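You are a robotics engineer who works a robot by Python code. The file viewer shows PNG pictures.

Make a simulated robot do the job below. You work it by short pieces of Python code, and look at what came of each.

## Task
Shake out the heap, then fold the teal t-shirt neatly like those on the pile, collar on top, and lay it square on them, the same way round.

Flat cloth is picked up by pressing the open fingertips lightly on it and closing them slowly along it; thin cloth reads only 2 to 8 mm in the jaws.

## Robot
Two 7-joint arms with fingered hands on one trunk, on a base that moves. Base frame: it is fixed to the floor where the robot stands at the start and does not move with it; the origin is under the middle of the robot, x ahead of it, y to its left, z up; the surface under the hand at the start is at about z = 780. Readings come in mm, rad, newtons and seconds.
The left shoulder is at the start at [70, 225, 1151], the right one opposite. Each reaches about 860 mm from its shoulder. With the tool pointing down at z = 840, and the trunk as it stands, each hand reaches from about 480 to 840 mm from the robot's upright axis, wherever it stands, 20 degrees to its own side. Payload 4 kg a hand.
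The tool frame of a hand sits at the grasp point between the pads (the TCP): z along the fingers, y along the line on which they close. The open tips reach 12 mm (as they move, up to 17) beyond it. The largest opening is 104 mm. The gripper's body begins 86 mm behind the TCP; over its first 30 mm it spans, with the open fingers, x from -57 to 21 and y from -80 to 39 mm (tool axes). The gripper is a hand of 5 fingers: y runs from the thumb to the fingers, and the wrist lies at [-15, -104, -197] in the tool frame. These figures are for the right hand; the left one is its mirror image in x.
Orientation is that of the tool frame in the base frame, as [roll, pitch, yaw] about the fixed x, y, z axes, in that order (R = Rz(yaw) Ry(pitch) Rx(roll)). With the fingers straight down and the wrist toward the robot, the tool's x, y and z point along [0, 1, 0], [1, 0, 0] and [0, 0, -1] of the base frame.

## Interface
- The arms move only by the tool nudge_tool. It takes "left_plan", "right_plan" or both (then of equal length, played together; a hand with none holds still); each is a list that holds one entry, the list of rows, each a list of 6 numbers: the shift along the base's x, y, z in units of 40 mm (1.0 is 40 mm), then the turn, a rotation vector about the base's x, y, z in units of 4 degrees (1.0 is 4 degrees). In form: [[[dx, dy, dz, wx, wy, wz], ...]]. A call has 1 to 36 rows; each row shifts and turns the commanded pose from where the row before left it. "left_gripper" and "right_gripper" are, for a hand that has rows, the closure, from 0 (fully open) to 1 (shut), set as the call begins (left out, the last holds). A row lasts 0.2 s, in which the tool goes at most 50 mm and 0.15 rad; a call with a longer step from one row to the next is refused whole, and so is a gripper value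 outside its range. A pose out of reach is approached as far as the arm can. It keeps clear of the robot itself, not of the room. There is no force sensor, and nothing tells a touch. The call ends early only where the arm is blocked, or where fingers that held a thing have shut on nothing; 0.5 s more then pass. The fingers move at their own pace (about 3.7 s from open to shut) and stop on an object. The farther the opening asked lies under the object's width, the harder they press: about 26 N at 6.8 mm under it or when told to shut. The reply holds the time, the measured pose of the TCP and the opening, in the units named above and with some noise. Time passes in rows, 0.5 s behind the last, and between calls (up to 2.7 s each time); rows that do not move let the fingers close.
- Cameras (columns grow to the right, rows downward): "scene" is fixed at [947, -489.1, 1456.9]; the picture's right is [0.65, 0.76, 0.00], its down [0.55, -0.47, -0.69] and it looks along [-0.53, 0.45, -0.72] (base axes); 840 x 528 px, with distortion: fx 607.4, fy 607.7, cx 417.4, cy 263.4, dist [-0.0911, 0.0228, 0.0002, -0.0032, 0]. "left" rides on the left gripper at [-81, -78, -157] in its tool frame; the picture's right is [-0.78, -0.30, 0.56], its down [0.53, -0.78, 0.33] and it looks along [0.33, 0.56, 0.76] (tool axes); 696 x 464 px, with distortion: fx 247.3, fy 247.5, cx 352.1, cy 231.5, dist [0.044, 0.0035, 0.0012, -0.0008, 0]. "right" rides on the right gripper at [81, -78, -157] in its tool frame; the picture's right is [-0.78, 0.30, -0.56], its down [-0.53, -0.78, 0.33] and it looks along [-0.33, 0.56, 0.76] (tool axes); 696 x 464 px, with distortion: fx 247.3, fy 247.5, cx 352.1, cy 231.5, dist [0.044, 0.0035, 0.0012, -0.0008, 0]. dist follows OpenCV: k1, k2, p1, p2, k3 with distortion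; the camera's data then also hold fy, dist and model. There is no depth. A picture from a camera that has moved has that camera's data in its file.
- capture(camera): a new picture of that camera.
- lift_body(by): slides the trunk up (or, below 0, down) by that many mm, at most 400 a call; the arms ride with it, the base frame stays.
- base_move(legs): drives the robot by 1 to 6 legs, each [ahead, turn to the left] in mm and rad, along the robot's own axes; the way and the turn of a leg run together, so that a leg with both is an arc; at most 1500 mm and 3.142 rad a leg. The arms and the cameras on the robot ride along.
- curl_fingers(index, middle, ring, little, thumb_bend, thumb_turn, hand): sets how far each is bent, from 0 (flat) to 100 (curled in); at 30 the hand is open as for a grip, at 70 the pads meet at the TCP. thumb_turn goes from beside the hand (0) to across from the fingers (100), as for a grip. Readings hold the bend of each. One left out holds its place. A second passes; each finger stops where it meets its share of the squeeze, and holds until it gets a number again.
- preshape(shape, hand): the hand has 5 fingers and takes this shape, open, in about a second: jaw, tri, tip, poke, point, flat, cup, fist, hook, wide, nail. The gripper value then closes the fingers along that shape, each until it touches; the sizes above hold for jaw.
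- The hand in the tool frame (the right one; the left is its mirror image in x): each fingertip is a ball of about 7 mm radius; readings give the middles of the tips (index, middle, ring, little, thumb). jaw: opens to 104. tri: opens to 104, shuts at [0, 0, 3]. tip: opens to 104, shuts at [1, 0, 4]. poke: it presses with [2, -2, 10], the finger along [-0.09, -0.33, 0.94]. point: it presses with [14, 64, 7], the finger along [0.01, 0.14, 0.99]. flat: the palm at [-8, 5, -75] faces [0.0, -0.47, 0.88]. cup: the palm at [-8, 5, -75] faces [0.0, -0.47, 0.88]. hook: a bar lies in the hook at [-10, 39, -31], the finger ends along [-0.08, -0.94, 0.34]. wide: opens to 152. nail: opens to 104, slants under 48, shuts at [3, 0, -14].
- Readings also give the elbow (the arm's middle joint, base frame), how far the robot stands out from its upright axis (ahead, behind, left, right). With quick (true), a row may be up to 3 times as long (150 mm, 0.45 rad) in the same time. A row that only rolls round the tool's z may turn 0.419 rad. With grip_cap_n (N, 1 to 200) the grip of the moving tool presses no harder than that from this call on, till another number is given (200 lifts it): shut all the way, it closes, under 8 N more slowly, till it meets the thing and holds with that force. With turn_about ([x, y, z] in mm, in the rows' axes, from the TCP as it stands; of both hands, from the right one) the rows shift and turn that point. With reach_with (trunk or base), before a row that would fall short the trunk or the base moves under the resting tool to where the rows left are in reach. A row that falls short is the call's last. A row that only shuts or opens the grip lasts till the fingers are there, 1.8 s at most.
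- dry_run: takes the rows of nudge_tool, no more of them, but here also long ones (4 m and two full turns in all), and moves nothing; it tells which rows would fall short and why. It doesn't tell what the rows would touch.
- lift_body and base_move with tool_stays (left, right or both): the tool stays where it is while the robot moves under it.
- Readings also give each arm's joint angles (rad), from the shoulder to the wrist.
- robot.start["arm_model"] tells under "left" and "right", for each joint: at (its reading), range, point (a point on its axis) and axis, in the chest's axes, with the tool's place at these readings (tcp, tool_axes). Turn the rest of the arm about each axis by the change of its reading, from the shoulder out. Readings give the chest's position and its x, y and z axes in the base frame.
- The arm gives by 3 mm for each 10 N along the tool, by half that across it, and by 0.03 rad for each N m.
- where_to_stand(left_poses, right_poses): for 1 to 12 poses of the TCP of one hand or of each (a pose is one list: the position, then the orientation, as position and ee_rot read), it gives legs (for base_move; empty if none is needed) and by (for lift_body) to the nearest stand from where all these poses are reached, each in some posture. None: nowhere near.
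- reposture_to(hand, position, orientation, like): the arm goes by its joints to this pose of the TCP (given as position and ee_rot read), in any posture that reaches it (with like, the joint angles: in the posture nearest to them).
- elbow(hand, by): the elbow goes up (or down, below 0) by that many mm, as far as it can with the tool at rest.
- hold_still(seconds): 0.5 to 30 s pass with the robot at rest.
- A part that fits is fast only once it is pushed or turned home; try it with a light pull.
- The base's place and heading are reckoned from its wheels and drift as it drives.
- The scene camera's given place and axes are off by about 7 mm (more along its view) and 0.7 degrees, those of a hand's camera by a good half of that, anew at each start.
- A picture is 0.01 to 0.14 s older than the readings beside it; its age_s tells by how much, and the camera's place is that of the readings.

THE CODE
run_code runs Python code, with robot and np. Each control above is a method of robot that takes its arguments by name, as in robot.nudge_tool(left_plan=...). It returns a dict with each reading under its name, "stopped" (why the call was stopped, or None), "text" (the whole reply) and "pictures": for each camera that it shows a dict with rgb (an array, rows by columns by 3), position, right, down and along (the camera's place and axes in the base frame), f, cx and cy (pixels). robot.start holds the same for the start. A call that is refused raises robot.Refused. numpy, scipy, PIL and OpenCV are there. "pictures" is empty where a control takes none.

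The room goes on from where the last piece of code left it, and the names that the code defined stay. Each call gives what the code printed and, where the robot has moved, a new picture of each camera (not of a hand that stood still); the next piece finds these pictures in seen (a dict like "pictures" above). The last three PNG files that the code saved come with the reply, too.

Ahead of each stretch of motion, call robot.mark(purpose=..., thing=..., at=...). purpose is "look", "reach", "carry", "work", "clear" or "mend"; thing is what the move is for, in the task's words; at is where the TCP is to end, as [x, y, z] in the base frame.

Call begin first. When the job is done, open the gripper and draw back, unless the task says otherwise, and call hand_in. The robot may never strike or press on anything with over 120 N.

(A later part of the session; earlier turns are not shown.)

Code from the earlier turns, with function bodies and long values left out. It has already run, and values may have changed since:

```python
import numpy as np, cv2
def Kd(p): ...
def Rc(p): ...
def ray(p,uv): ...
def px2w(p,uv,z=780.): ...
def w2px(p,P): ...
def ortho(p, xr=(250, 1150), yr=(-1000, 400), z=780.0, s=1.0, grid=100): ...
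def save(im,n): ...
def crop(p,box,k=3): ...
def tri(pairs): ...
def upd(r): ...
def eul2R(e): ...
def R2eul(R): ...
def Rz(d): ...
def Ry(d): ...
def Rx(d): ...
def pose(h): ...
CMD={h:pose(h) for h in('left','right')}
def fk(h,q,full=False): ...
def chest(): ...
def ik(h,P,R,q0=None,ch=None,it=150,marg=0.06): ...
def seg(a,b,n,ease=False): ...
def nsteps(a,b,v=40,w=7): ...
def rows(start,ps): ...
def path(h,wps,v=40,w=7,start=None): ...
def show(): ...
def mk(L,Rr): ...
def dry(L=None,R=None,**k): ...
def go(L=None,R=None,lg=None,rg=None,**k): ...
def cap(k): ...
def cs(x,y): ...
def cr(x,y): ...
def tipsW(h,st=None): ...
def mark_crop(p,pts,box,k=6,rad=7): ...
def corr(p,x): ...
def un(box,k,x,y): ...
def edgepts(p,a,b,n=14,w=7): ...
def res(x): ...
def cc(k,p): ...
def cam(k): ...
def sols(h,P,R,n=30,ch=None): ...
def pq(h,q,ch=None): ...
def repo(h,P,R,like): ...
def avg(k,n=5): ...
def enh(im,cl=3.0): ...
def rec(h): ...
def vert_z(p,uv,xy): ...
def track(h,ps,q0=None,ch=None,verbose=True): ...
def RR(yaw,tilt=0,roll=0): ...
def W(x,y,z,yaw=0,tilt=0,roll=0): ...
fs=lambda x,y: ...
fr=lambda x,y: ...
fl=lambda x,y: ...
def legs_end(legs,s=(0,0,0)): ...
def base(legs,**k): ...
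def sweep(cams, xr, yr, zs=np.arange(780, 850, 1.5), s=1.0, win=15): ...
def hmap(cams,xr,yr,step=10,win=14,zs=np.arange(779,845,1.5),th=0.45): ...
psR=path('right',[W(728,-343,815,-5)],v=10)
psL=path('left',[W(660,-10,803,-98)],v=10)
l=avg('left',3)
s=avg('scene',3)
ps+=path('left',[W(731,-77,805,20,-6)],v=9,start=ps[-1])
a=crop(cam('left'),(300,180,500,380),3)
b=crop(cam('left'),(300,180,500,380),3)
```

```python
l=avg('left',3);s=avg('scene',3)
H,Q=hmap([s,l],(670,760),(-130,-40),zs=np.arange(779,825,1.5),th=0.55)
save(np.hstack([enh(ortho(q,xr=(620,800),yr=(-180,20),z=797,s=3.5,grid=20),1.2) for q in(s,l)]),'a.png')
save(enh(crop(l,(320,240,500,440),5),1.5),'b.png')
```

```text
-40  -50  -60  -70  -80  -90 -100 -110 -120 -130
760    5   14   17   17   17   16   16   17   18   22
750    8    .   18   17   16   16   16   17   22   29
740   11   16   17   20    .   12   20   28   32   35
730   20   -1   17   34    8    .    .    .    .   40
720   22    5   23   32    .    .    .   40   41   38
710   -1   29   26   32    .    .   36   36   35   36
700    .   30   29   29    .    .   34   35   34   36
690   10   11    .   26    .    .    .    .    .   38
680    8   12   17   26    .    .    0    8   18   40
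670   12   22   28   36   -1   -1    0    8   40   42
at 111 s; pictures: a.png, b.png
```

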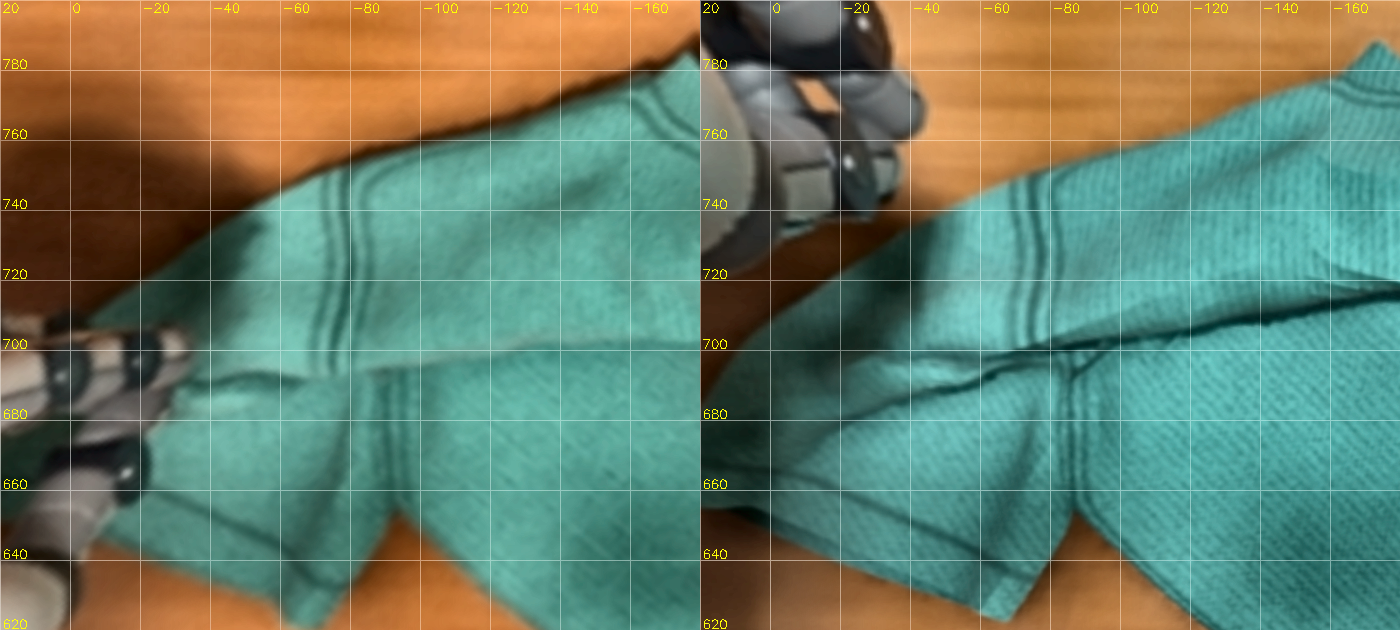

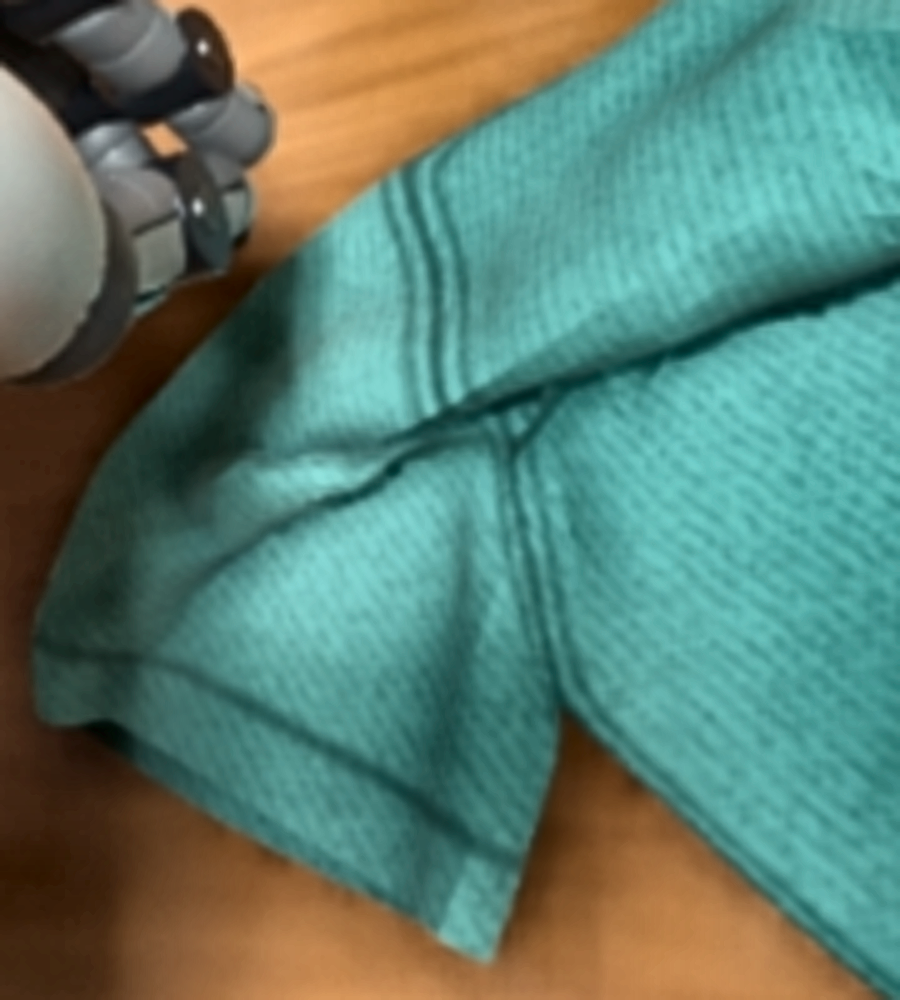

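```python
robot.mark(purpose='mend',thing='teal t-shirt (left shoulder, missed pinch)',at=[744,-80,792])
ps=path('left',[W(744,-80,830,16,0)],v=11)
ps+=path('left',[W(744,-80,792,16,0)],v=8,start=ps[-1])
r=go(L=ps,lg=0.64);show();rec('left');a=crop(cam('left'),(300,180,500,380),3)
r=go(L=[CMD['left']]*9,lg=1.0);show();rec('left');b=crop(cam('left'),(300,180,500,380),3)
save(np.hstack([a,b]),'a.png')
```

```text
left [744.2, -81.2, 795.6] [-3.142, 0.005, 1.845] w 36.2 q [1.005, 0.405, -1.162, 1.358, 0.443, -1.332, 1.185] cmd [744. -80. 792.]
right [721.4, -340.6, 879.9] [3.051, 0.005, 1.399] w 0.0 q [1.257, 0.55, -1.395, 1.627, 0.604, -1.354, 1.281] cmd [ 722. -340.  880.]
chest [81.1, -207.3, 1151.8] base [77.4, -203.7, -0.009] t 113.5
left 36.2 [[-6.0, 26.3, 4.4], [11.1, 26.6, 4.1], [28.2, 25.8, -0.3], [43.5, 28.4, -12.6], [0.2, -27.4, 3.7]] [55.0, 56.0, 56.0, 56.0, 56.0, 100.0]
left [744.4, -81.4, 794.7] [-3.142, 0.005, 1.845] w 0.0 q [1.004, 0.405, -1.162, 1.36, 0.442, -1.332, 1.187] cmd [744. -80. 792.]
right [721.7, -340.6, 879.7] [3.053, 0.005, 1.399] w 0.0 q [1.257, 0.55, -1.395, 1.627, 0.604, -1.354, 1.281] cmd [ 722. -340.  880.]
chest [81.5, -207.3, 1151.7] base [77.4, -203.7, -0.009] t 117.6
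left 0.0 [[-6.7, 1.7, 3.7], [7.0, 3.3, 4.1], [28.4, 0.4, -0.2], [42.9, 2.2, -12.0], [1.5, -7.8, 3.6]] [70.0, 71.0, 72.0, 72.0, 70.0, 100.0]
at 118 s; pictures: scene, left, a.png
```

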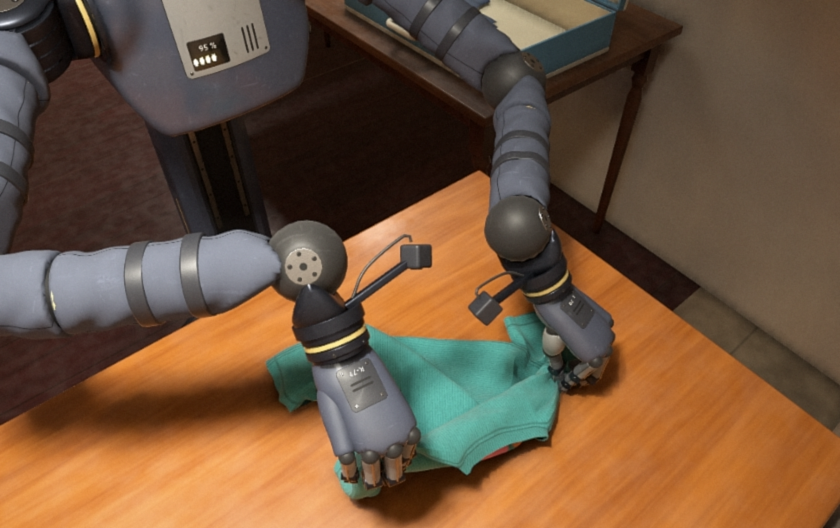

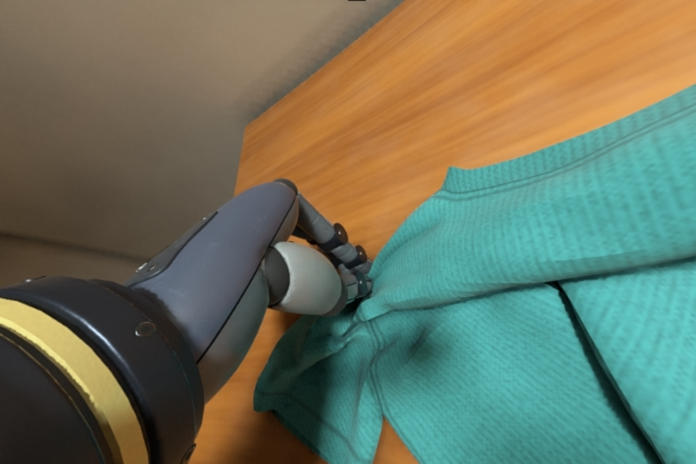

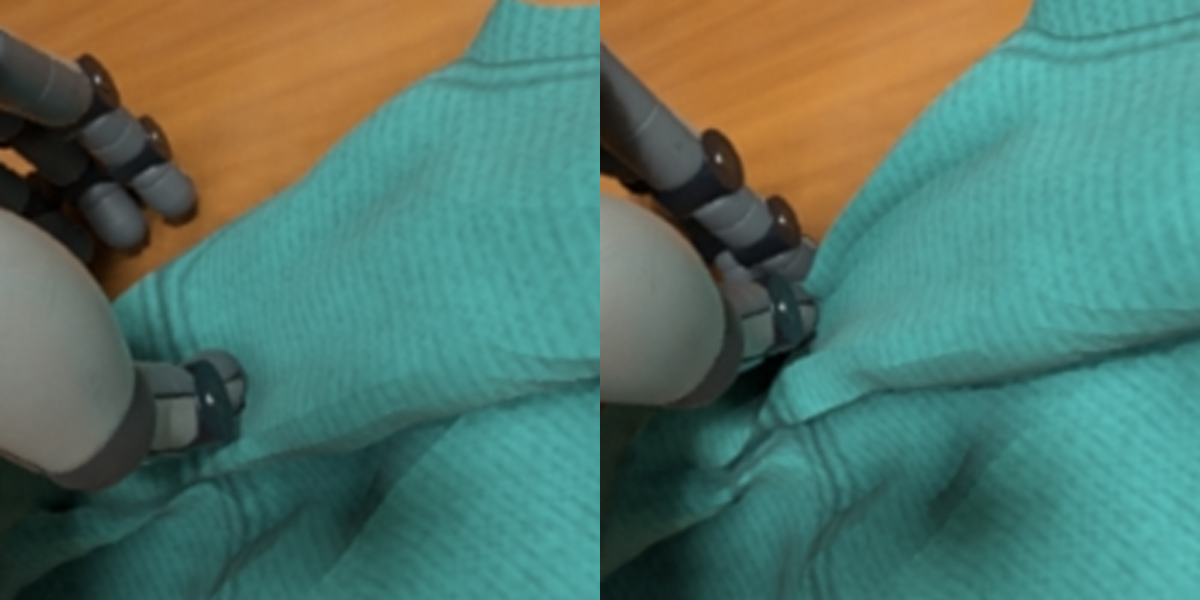

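```python
YC=-208
def pair(x,z,half,yaw=0,tilt=0,yc=None):
    yc=YC if yc is None else yc
    return W(x,yc+half,z,-yaw,tilt),W(x,yc-half,z,yaw,tilt)
def path2(wps,v=30,w=6,start=None):
    a=start or (CMD['left'],CMD['right']);L=[];R=[]
    for b in wps:
        n=max(nsteps(a[0],b[0],v,w),nsteps(a[1],b[1],v,w))
        L+=seg(a[0],b[0],n);R+=seg(a[1],b[1],n);a=b
    return L,R
robot.mark(purpose='work',thing='teal t-shirt (lift by both shoulders)',at=[560,-75,1290])
L,R=path2([(W(738,-78,840,14,0),W(722,-340,885,-8,5)),pair(705,930,133,-6,10)],v=16)
r=go(L=L,R=R);show();rec('left');rec('right')
L,R=path2([pair(630,1100,134,0,32),pair(560,1290,134,3,55)],v=32)
track('left',L);track('right',R);r=robot.dry_run(**mk(L,R));print(r['text'])
```

```text
left [704.8, -76.2, 931.1] [2.969, 0.002, 1.677] w 0.0 q [1.1, 0.59, -1.096, 1.817, 0.48, -1.499, 1.122] cmd [705. -75. 930.]
right [704.7, -342.3, 929.2] [2.964, 0.0, 1.462] w 0.0 q [1.311, 0.63, -1.379, 1.801, 0.592, -1.388, 1.283] cmd [ 705. -341.  930.]
chest [81.8, -207.2, 1151.3] base [77.4, -203.7, -0.009] t 120.1
left 0.0 [[-6.7, 1.7, 3.7], [7.0, 3.3, 4.1], [28.4, 0.4, -0.2], [42.9, 2.2, -12.0], [1.5, -7.8, 3.6]] [70.0, 71.0, 72.0, 72.0, 70.0, 100.0]
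right 0.0 [[4.8, 6.0, 4.8], [-11.3, 1.6, 4.8], [-27.9, 0.3, 0.5], [-42.6, 0.9, -11.2], [0.6, -7.4, 4.4]] [67.0, 71.0, 72.0, 72.0, 70.0, 100.0]
12 [ 560.  -74. 1290.] 0 0 [ 2.09  0.89 -1.35  2.44  0.66 -1.59  1.45] marg 0.07 j 4 elbow [ 343.  262. 1266.]
12 [ 560. -342. 1290.] 0 0 [ 2.08  0.87 -1.35  2.43  0.65 -1.58  1.44] marg 0.08 j 4 elbow [ 348. -672. 1266.]
every row is in reach
left fingertips at the last pose, as now bent (base frame): [[564.0, -82.0, 1290.0], [566.0, -68.0, 1290.0], [561.0, -47.0, 1291.0], [554.0, -31.0, 1299.0], [559.0, -73.0, 1282.0]]
right fingertips at the last pose, as now bent (base frame): [[568.0, -337.0, 1291.0], [566.0, -353.0, 1287.0], [562.0, -370.0, 1289.0], [553.0, -385.0, 1296.0], [559.0, -343.0, 1280.0]]
at 120 s; pictures: scene, right, left
```

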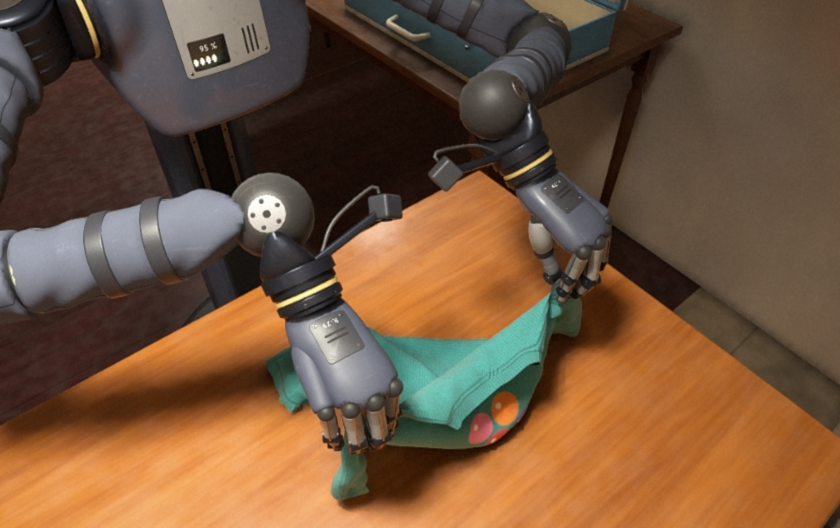

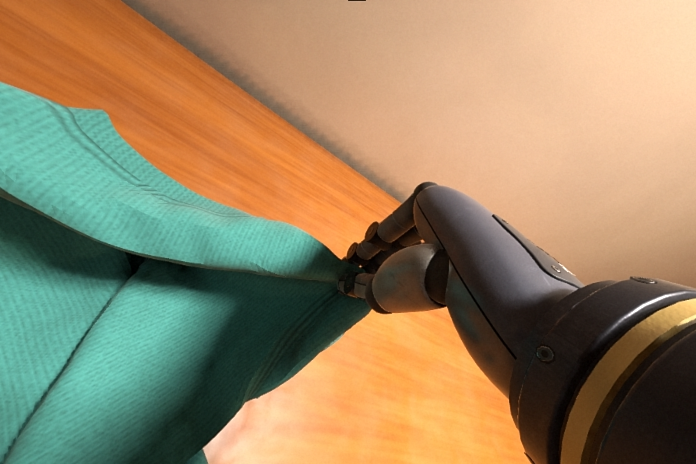

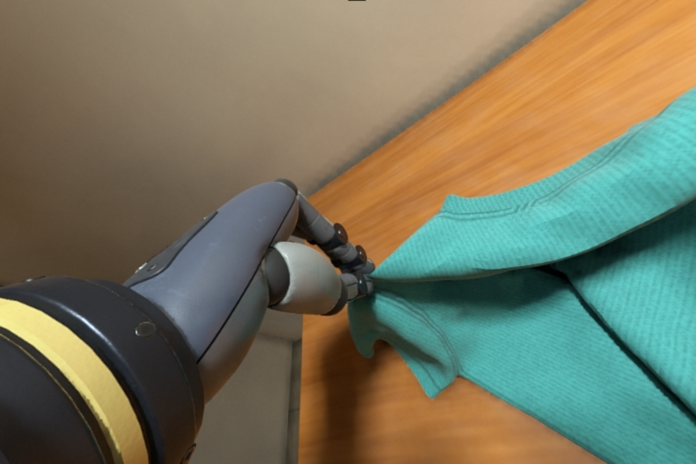

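```python
L,R=path2([pair(640,1100,135,0,32),pair(585,1275,136,3,55)],v=32)
r=go(L=L,R=R);show();rec('left');rec('right')
s=cam('scene');save(crop(s,(230,0,640,420),2.5),'a.png')
```

```text
left [584.7, -72.5, 1275.7] [2.185, -0.002, 1.518] w 0.0 q [1.522, 0.726, -0.843, 2.414, 0.419, -1.728, 1.087] cmd [ 585.  -72. 1275.]
right [585.6, -344.3, 1273.7] [2.183, -0.002, 1.623] w 0.0 q [1.737, 0.82, -1.1, 2.405, 0.483, -1.616, 1.276] cmd [ 585. -344. 1275.]
chest [82.2, -207.1, 1153.9] base [77.4, -203.7, -0.009] t 124.4
left 0.0 [[-6.7, 1.7, 3.7], [7.0, 3.3, 4.1], [28.4, 0.4, -0.2], [42.9, 2.2, -12.0], [1.5, -7.8, 3.6]] [70.0, 71.0, 72.0, 72.0, 70.0, 100.0]
right 0.0 [[4.8, 6.0, 4.8], [-11.3, 1.6, 4.8], [-27.9, 0.3, 0.5], [-42.6, 0.9, -11.2], [1.0, -7.4, 3.9]] [67.0, 71.0, 72.0, 72.0, 70.0, 100.0]
at 125 s; pictures: scene, right, left, a.png
```

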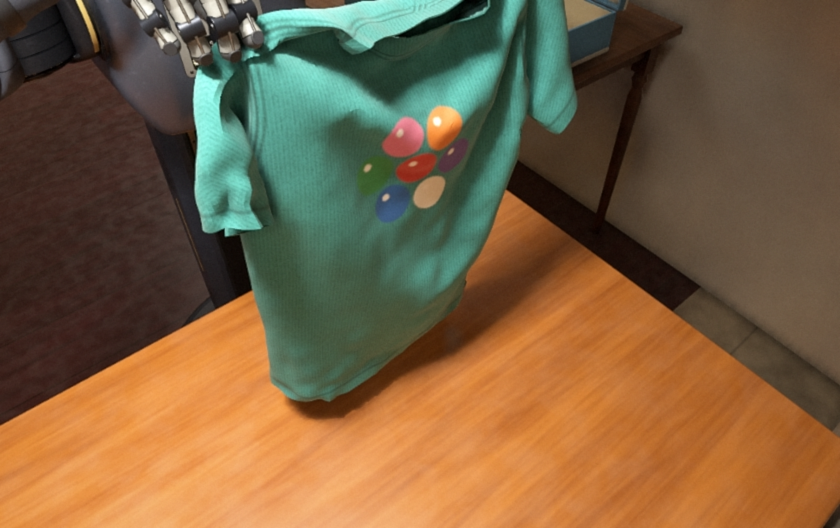

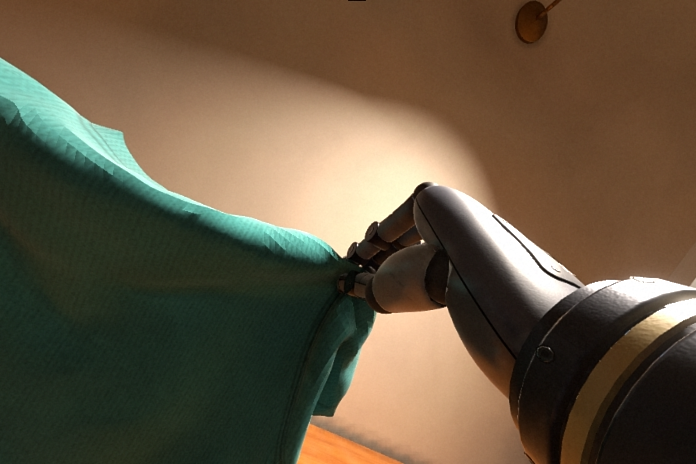

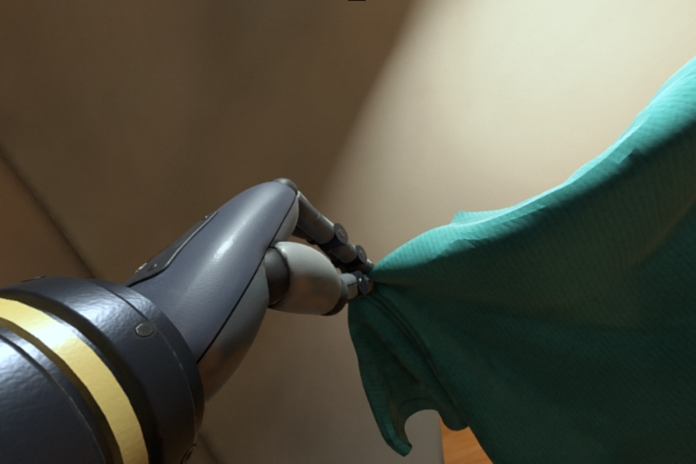

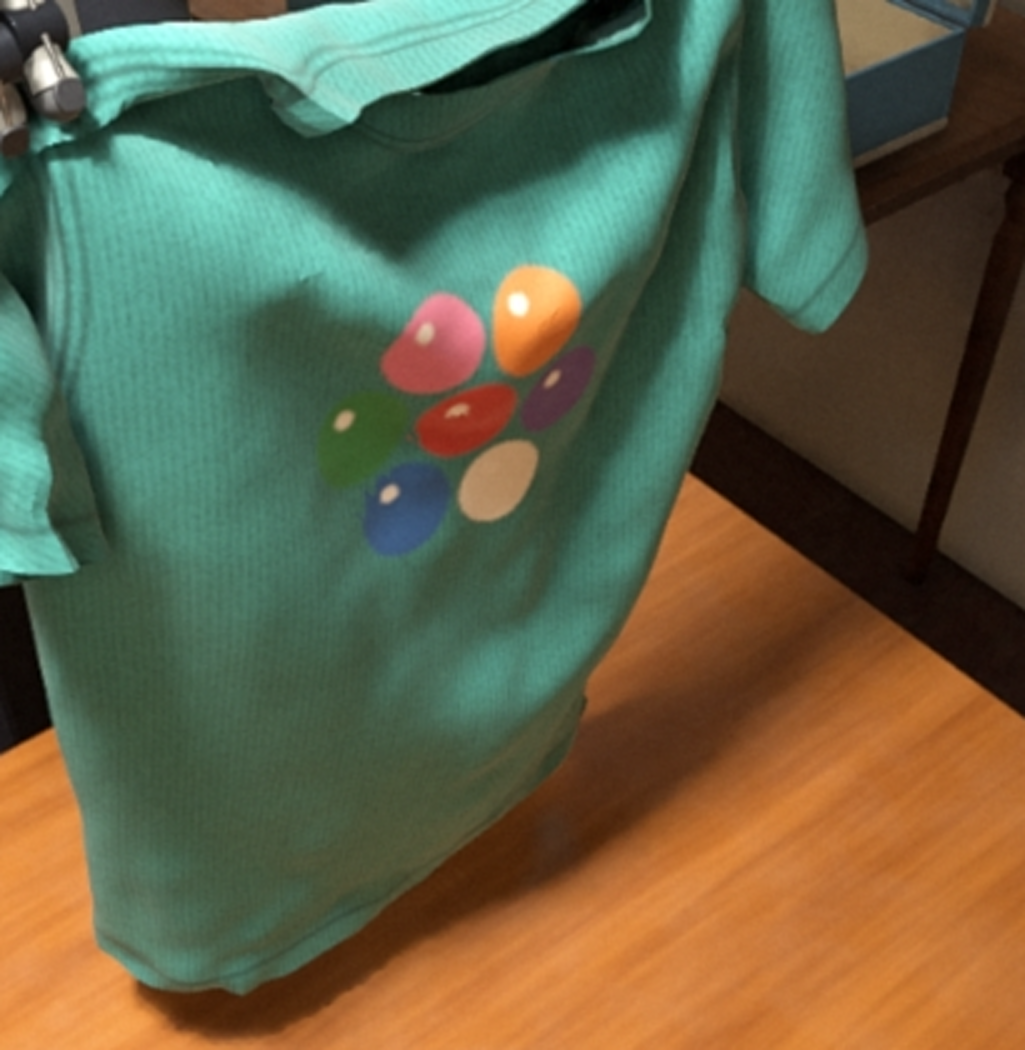

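```python
print(px2w(s,[(310,401)],820),[ (lambda r:np.round(s['position']+r*(585-s['position'][0])/r[0]))(ray(s,uv)[0]) for uv in[(272,381),(330,401),(465,283),(420,345)]])
up=pair(600,1395,136,3,62);dn=pair(590,1280,136,3,55)
seq=[up,up,dn,dn]*2+[dn]*3
L=[a for a,b in seq];R=[b for a,b in seq]
r=robot.dry_run(**mk(L,R));print(r['text'][:100])
robot.mark(purpose='work',thing='teal t-shirt (shake it out)',at=[590,-72,1280])
r=go(L=L,R=R,quick=True);show();rec('left');rec('right')
s=cam('scene');save(crop(s,(170,0,640,440),2.5),'a.png')
```

```text
[[ 577.32667109 -354.2581546   820.        ]] [array([ 585., -392.,  913.]), array([ 585., -332.,  806.]), array([ 585., -115.,  866.]), array([ 585., -190.,  796.])]
every row is in reach
left fingertips at the last pose, as now bent (base frame): [[594.0, -80.0, 12
left [589.2, -72.8, 1281.5] [2.18, 0.002, 1.517] w 0.0 q [1.536, 0.719, -0.841, 2.389, 0.421, -1.716, 1.079] cmd [ 590.  -72. 1280.]
right [590.6, -345.0, 1279.1] [2.175, 0.001, 1.62] w 0.0 q [1.742, 0.815, -1.094, 2.379, 0.483, -1.604, 1.258] cmd [ 590. -344. 1280.]
chest [82.0, -207.1, 1151.6] base [77.4, -203.7, -0.009] t 129.9
left 0.0 [[-6.7, 1.7, 3.7], [7.0, 3.3, 4.1], [28.4, 0.4, -0.2], [42.9, 2.2, -12.0], [1.5, -7.8, 3.6]] [70.0, 71.0, 72.0, 72.0, 70.0, 100.0]
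right 0.0 [[4.7, 8.1, 4.9], [-11.3, 1.6, 4.8], [-27.9, 0.3, 0.5], [-42.6, 0.9, -11.2], [1.0, -7.4, 3.9]] [67.0, 71.0, 72.0, 72.0, 70.0, 100.0]
at 130 s; pictures: scene, right, left, a.png
```

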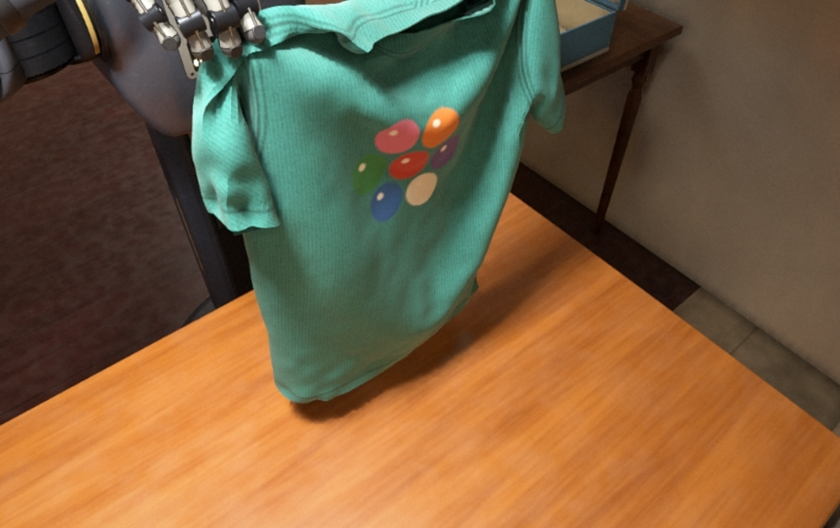

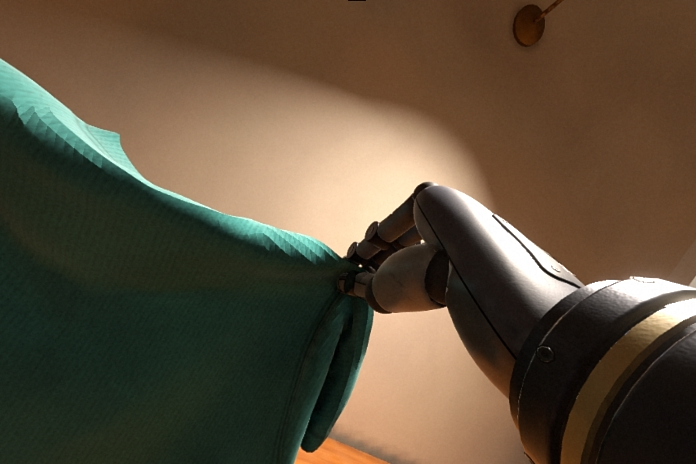

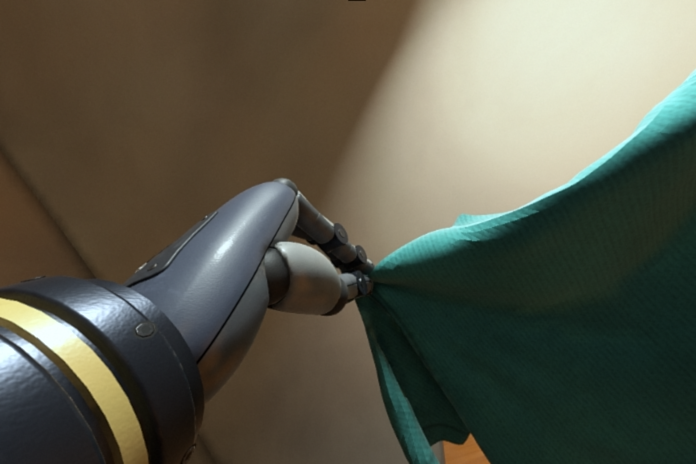

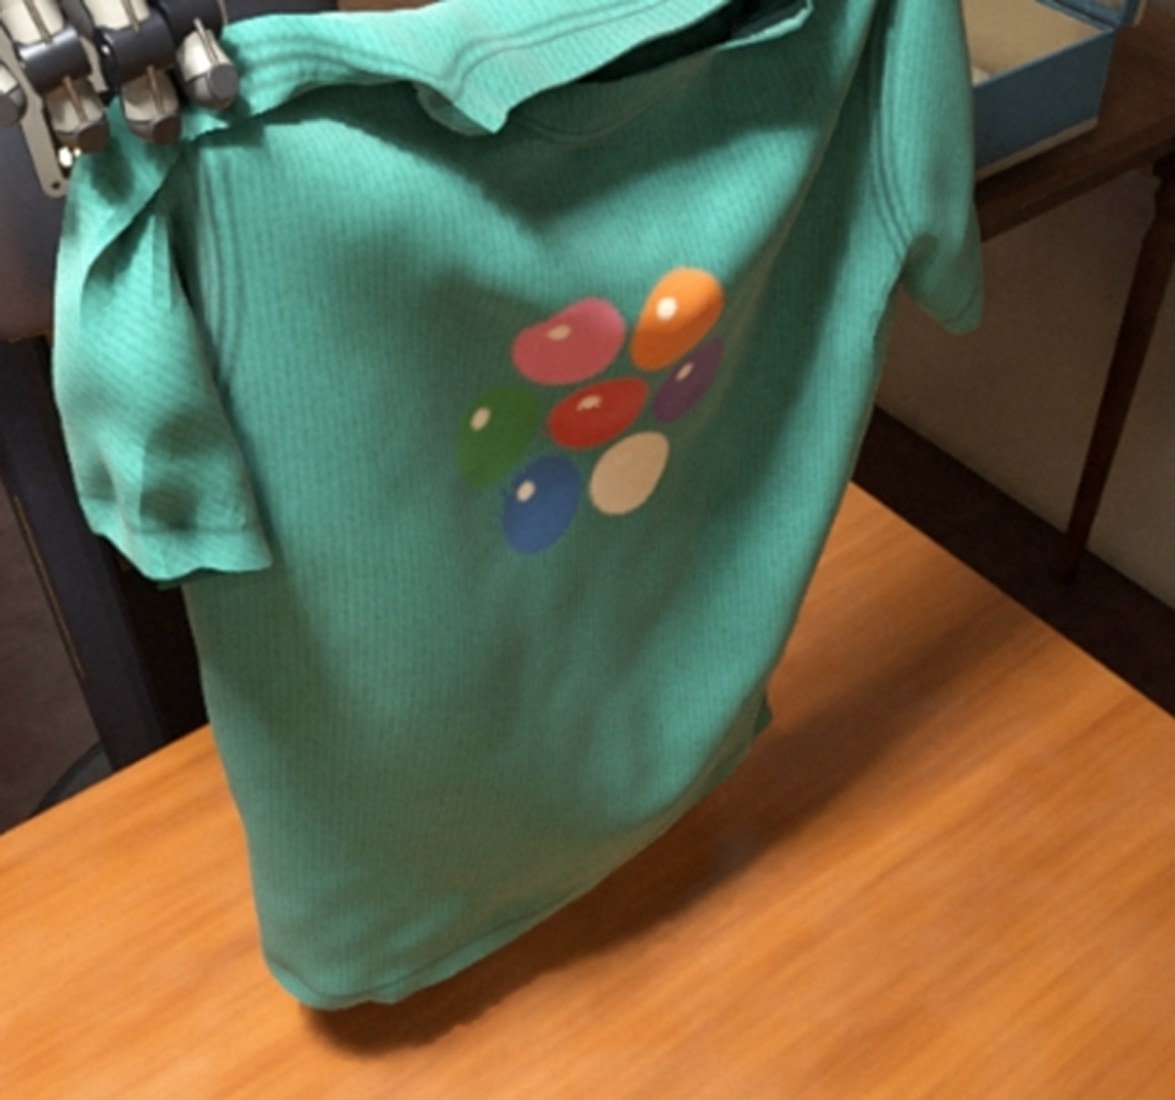

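```python
robot.mark(purpose='carry',thing='teal t-shirt (lay it flat, face down)',at=[860,-72,805])
r=base([[-215,0]]);show()
s=cam('scene');save(crop(s,(100,0,560,440),2.5),'a.png')
x0=CMD['left'][0][0];print(x0)
L,R=path2([pair(x0+60,1225,136,3,50),pair(x0+250,1040,136,0,32)],v=24)
track('left',L);track('right',R);r=robot.dry_run(**mk(L,R));print(r['text'][:200])
```

```text
left [373.1, -70.3, 1280.6] [2.18, 0.001, 1.519] w 0.0 q [1.534, 0.719, -0.841, 2.388, 0.419, -1.714, 1.079] cmd [ 373.1  -70.3 1280.6]
right [373.7, -342.3, 1278.6] [2.182, 0.001, 1.62] w 0.0 q [1.744, 0.813, -1.091, 2.377, 0.49, -1.606, 1.257] cmd [ 373.7 -342.3 1278.6]
chest [-134.8, -204.5, 1151.6] base [-135.1, -206.9, -0.008] t 132.5
373.1
15 [ 623.  -72. 1040.] 0 0 [ 1.33  0.53 -1.21  1.49  0.35 -1.06  1.07] marg 0.94 j 2 elbow [ 222.  173. 1089.]
15 [ 623. -344. 1040.] 0 0 [ 1.34  0.52 -1.22  1.47  0.36 -1.04  1.06] marg 0.92 j 2 elbow [ 225. -576. 1091.]
every row is in reach
left fingertips at the last pose, as now bent (base frame): [[626.0, -79.0, 1038.0], [627.0, -65.0, 1038.0], [622.0, -44.0, 1041.0], [617.0, -29.0, 1052.0], [617.0, -71.0, 1033.0
at 134 s; pictures: scene, right, left, a.png
```

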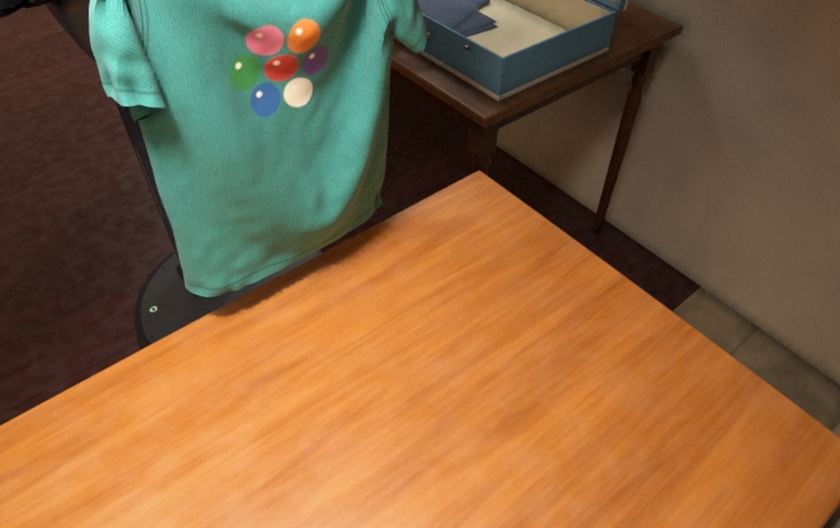

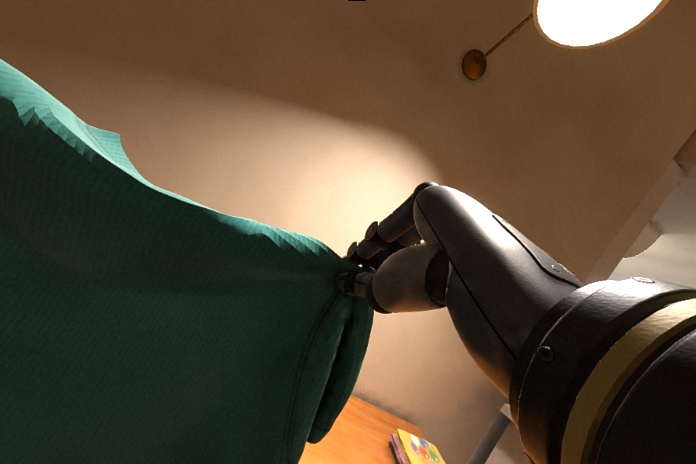

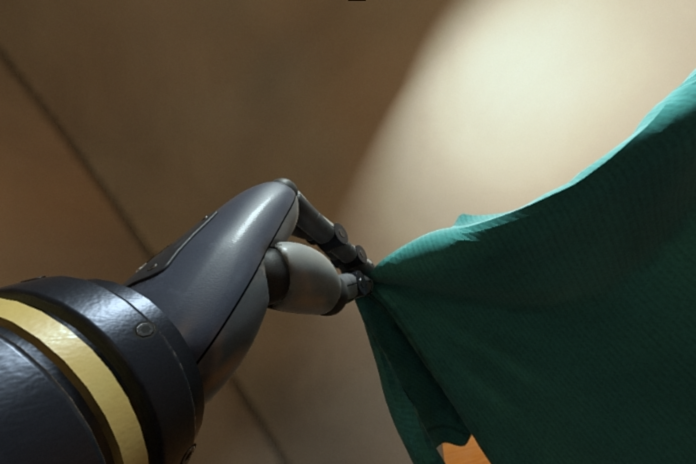

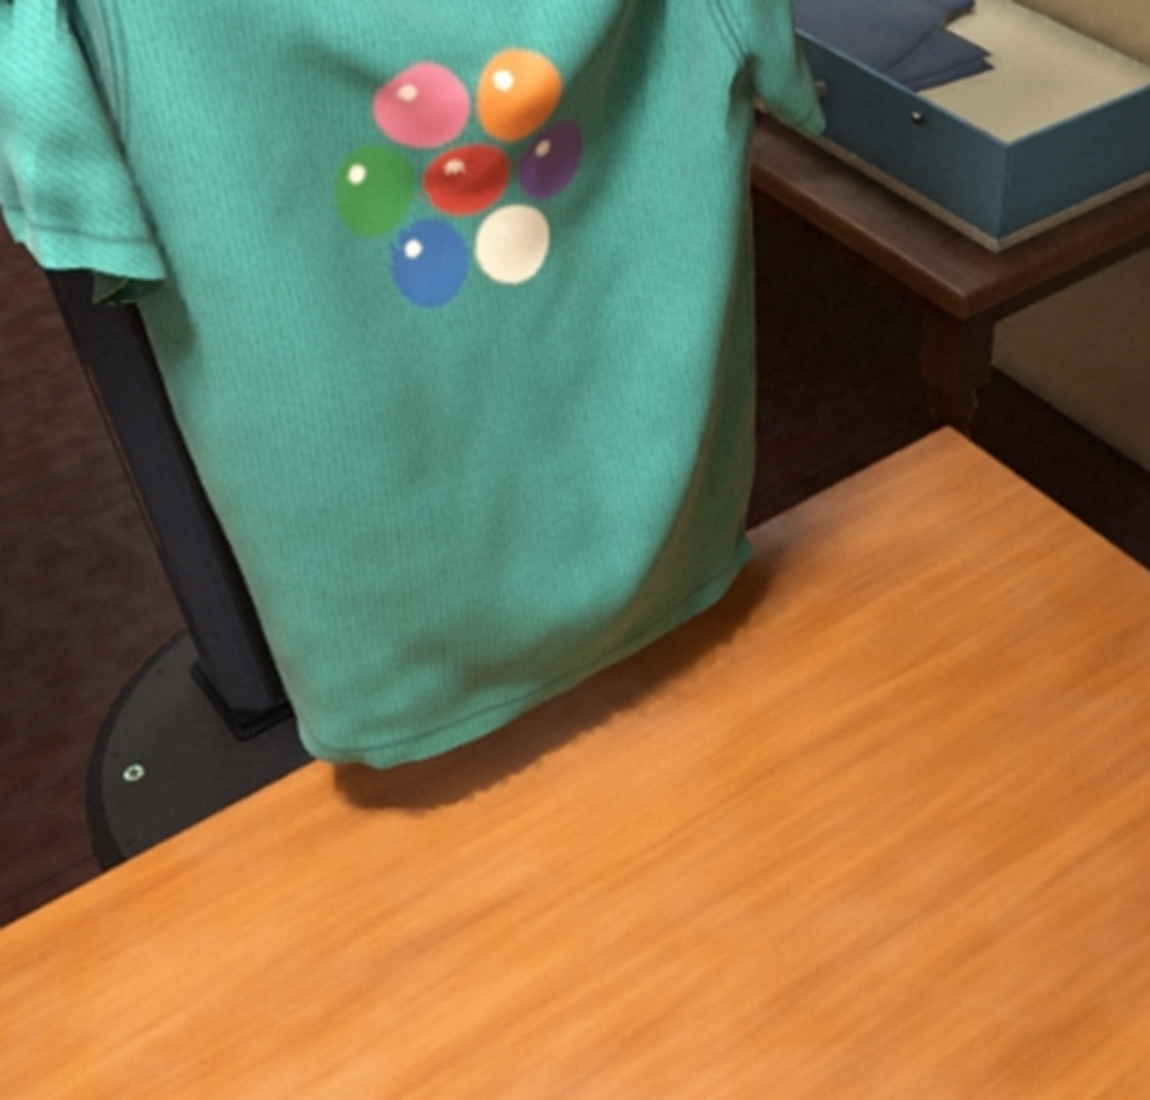

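```python
s2=dict(s);s2['position']=s['position']-np.array([216.8,-2.5,0])
s1=dict(s);s1['position']=s['position']+np.array([216.8,-2.5,0])
for a,b in[((326,401),(254,306)),((478,287),(400,219)),((438,122),(301,33))]:
    print(tri([(s,np.array(a,float)),(s1,np.array(b,float))]))
L,R=path2([pair(x0+35,1245,136,3,52),pair(x0+250,1040,136,0,32)],v=24)
r=go(L=L,R=R);show()
s=cam('scene');save(crop(s,(130,100,560,440),2.5),'a.png')
```

```text
(array([ 523.60654944, -309.05153023,  701.37392185]), [array([ 1.2, -0.9]), array([-1.1,  0.8])])
(array([491.15492523,  17.22630589, 675.97232093]), [array([ 0.1, -0.1]), array([-0.1,  0.1])])
(array([ 621.82080403, -204.19731906, 1167.5530619 ]), [array([-1.1,  1.7]), array([ 0.8, -1.4])])
left [621.1, -72.2, 1039.8] [2.585, 0.002, 1.566] w 0.0 q [1.25, 0.506, -1.077, 1.491, 0.309, -1.084, 0.979] cmd [ 623.1  -72.  1040. ]
right [621.2, -344.2, 1039.7] [2.581, -0.001, 1.57] w 0.0 q [1.41, 0.539, -1.33, 1.473, 0.386, -1.014, 1.141] cmd [ 623.1 -344.  1040. ]
chest [-135.9, -204.5, 1151.8] base [-135.1, -206.9, -0.008] t 139.7
at 140 s; pictures: scene, right, left, a.png
```

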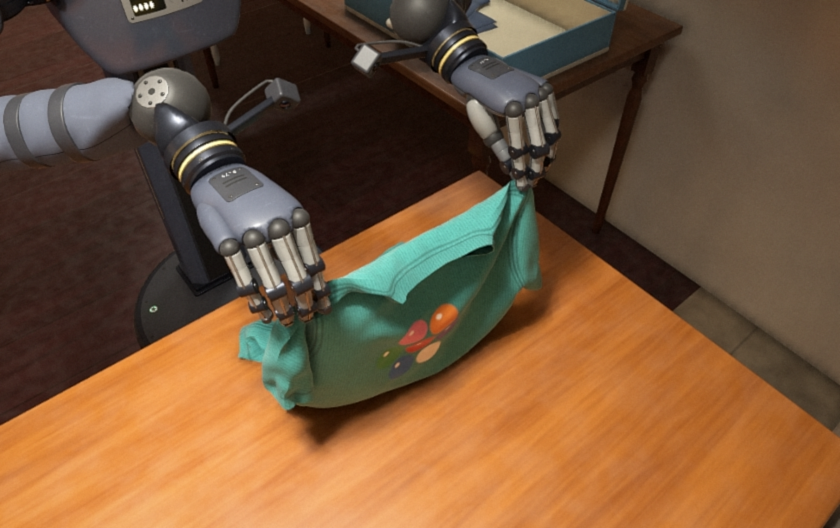

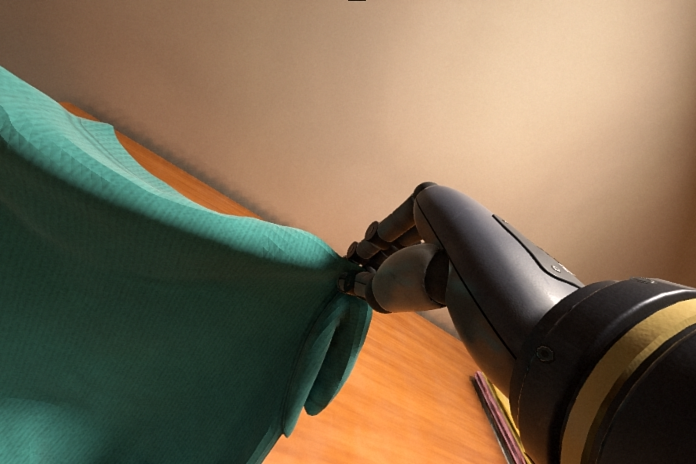

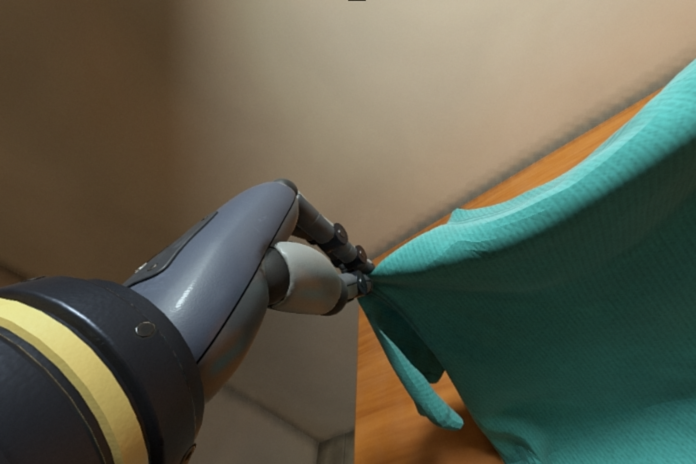

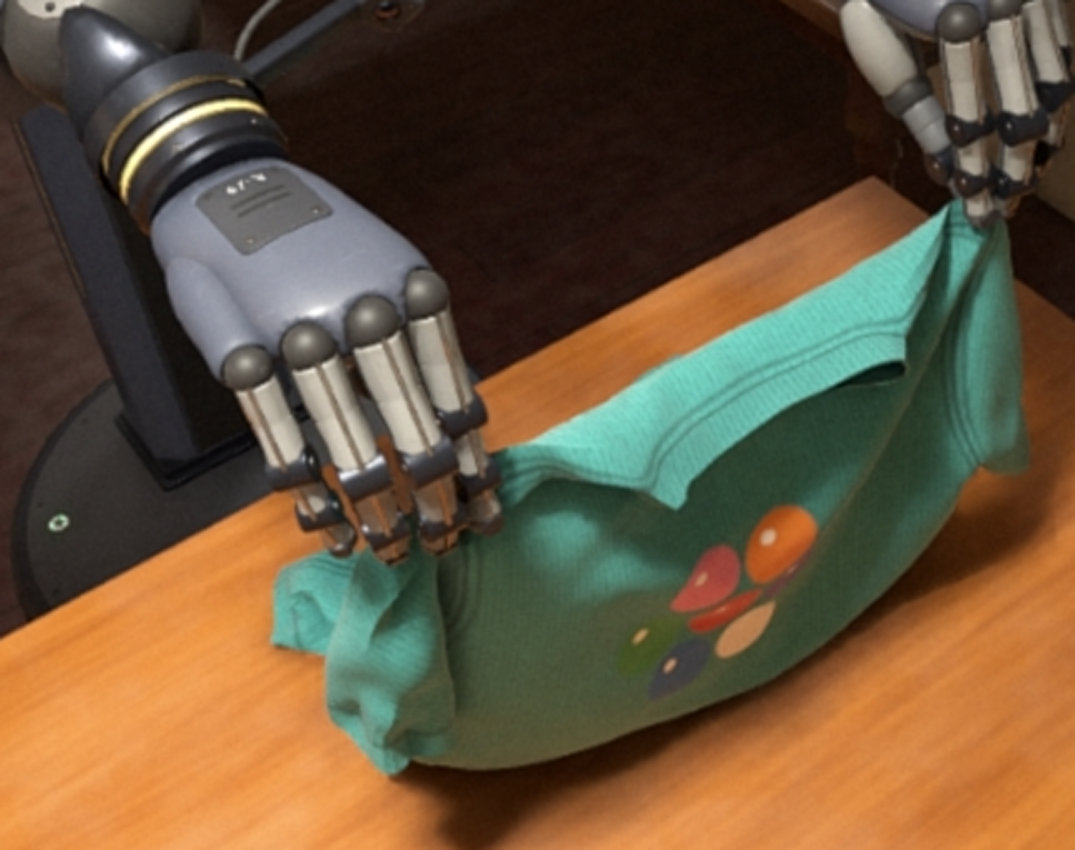

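```python
print(px2w(s,[(240,358),(245,326)],788))
r=base([[235,0]],tool_stays='both');show()
L,R=path2([pair(760,920,136,-3,22),pair(850,845,136,-6,15)],v=24)
track('left',L);track('right',R);r=robot.dry_run(**mk(L,R));print(r['text'][:200])
```

```text
[[ 445.64984748 -384.35741049  788.        ]
 [ 402.70079691 -353.17694823  788.        ]]
left [620.4, -78.5, 1039.9] [2.583, 0.003, 1.558] w 0.0 q [1.105, 0.784, -1.07, 2.409, 0.251, -1.656, 1.237] cmd [ 620.4  -78.5 1039.9]
right [618.2, -350.5, 1040.6] [2.58, -0.001, 1.561] w 0.0 q [1.347, 0.824, -1.332, 2.393, 0.314, -1.595, 1.41] cmd [ 618.2 -350.5 1040.6]
chest [96.6, -208.8, 1151.4] base [94.3, -204.6, -0.019] t 147.9
12 [850. -72. 845.] 0 0 [ 1.08  0.39 -1.15  1.19  0.33 -1.02  1.03] marg 0.79 j 2 elbow [ 446.  125. 1011.]
12 [ 850. -344.  845.] 0 0 [ 1.12  0.33 -1.2   1.13  0.35 -0.99  1.04] marg 0.73 j 2 elbow [ 456. -523. 1018.]
every row is in reach
left fingertips at the last pose, as now bent (base frame): [[854.0, -79.0, 841.0], [854.0, -65.0, 841.0], [847.0, -45.0, 845.0], [845.0, -30.0, 857.0], [844.0, -72.0, 839.0]]
ri
at 148 s; pictures: scene, right, left
```

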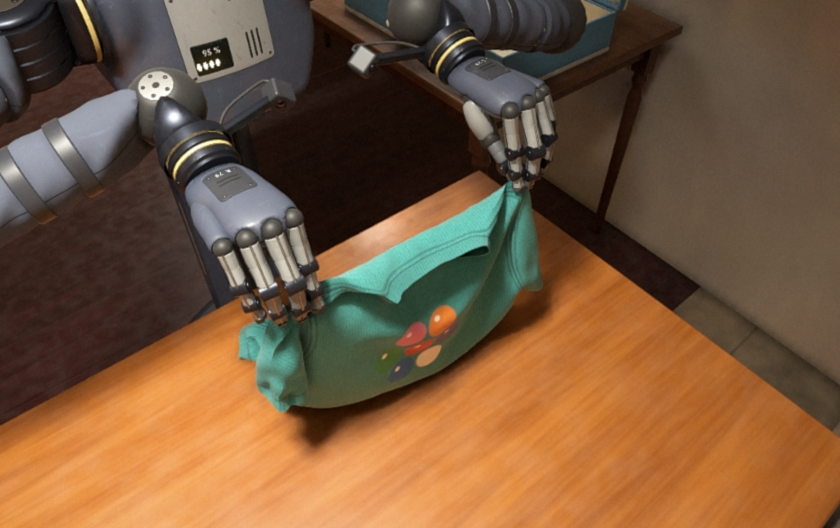

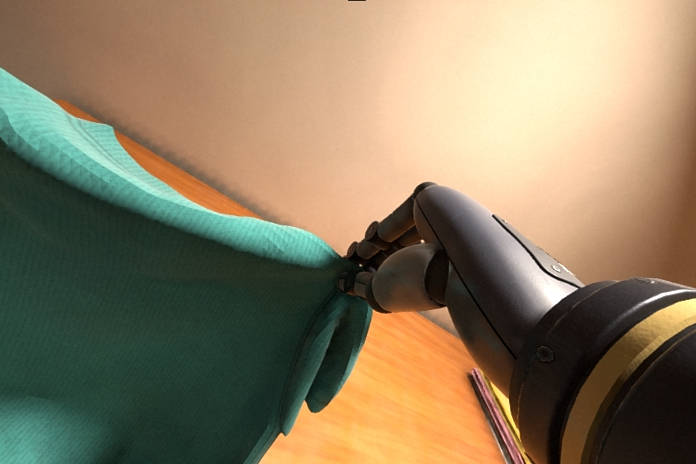

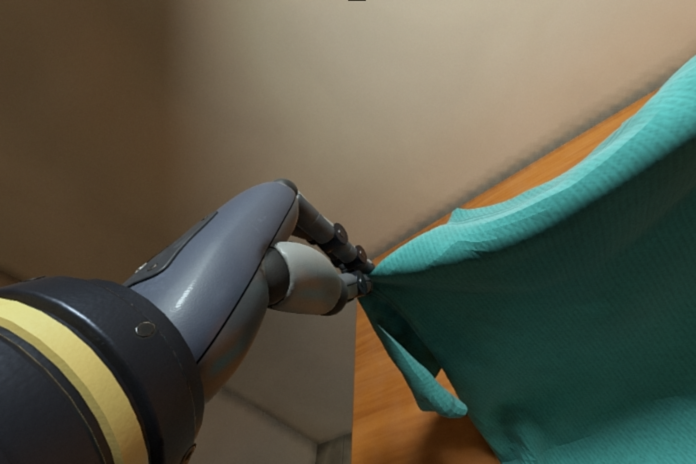

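```python
YC=-213
L,R=path2([pair(750,925,136,-3,22),pair(850,845,136,-6,15)],v=24)
r=go(L=L,R=R);show()
s=cam('scene');save(ortho(s,xr=(340,950),yr=(-520,100),z=790,s=1.6,grid=50),'a.png')
```

```text
left [851.3, -77.4, 843.2] [2.882, -0.003, 1.675] w 0.0 q [1.084, 0.372, -1.157, 1.171, 0.323, -1.019, 1.038] cmd [850. -77. 845.]
right [850.0, -348.8, 845.3] [2.878, 0.0, 1.463] w 0.0 q [1.232, 0.368, -1.428, 1.138, 0.452, -0.942, 1.178] cmd [ 850. -349.  845.]
chest [96.6, -208.9, 1152.2] base [94.2, -204.6, -0.019] t 154.8
at 155 s; pictures: scene, right, left, a.png
```

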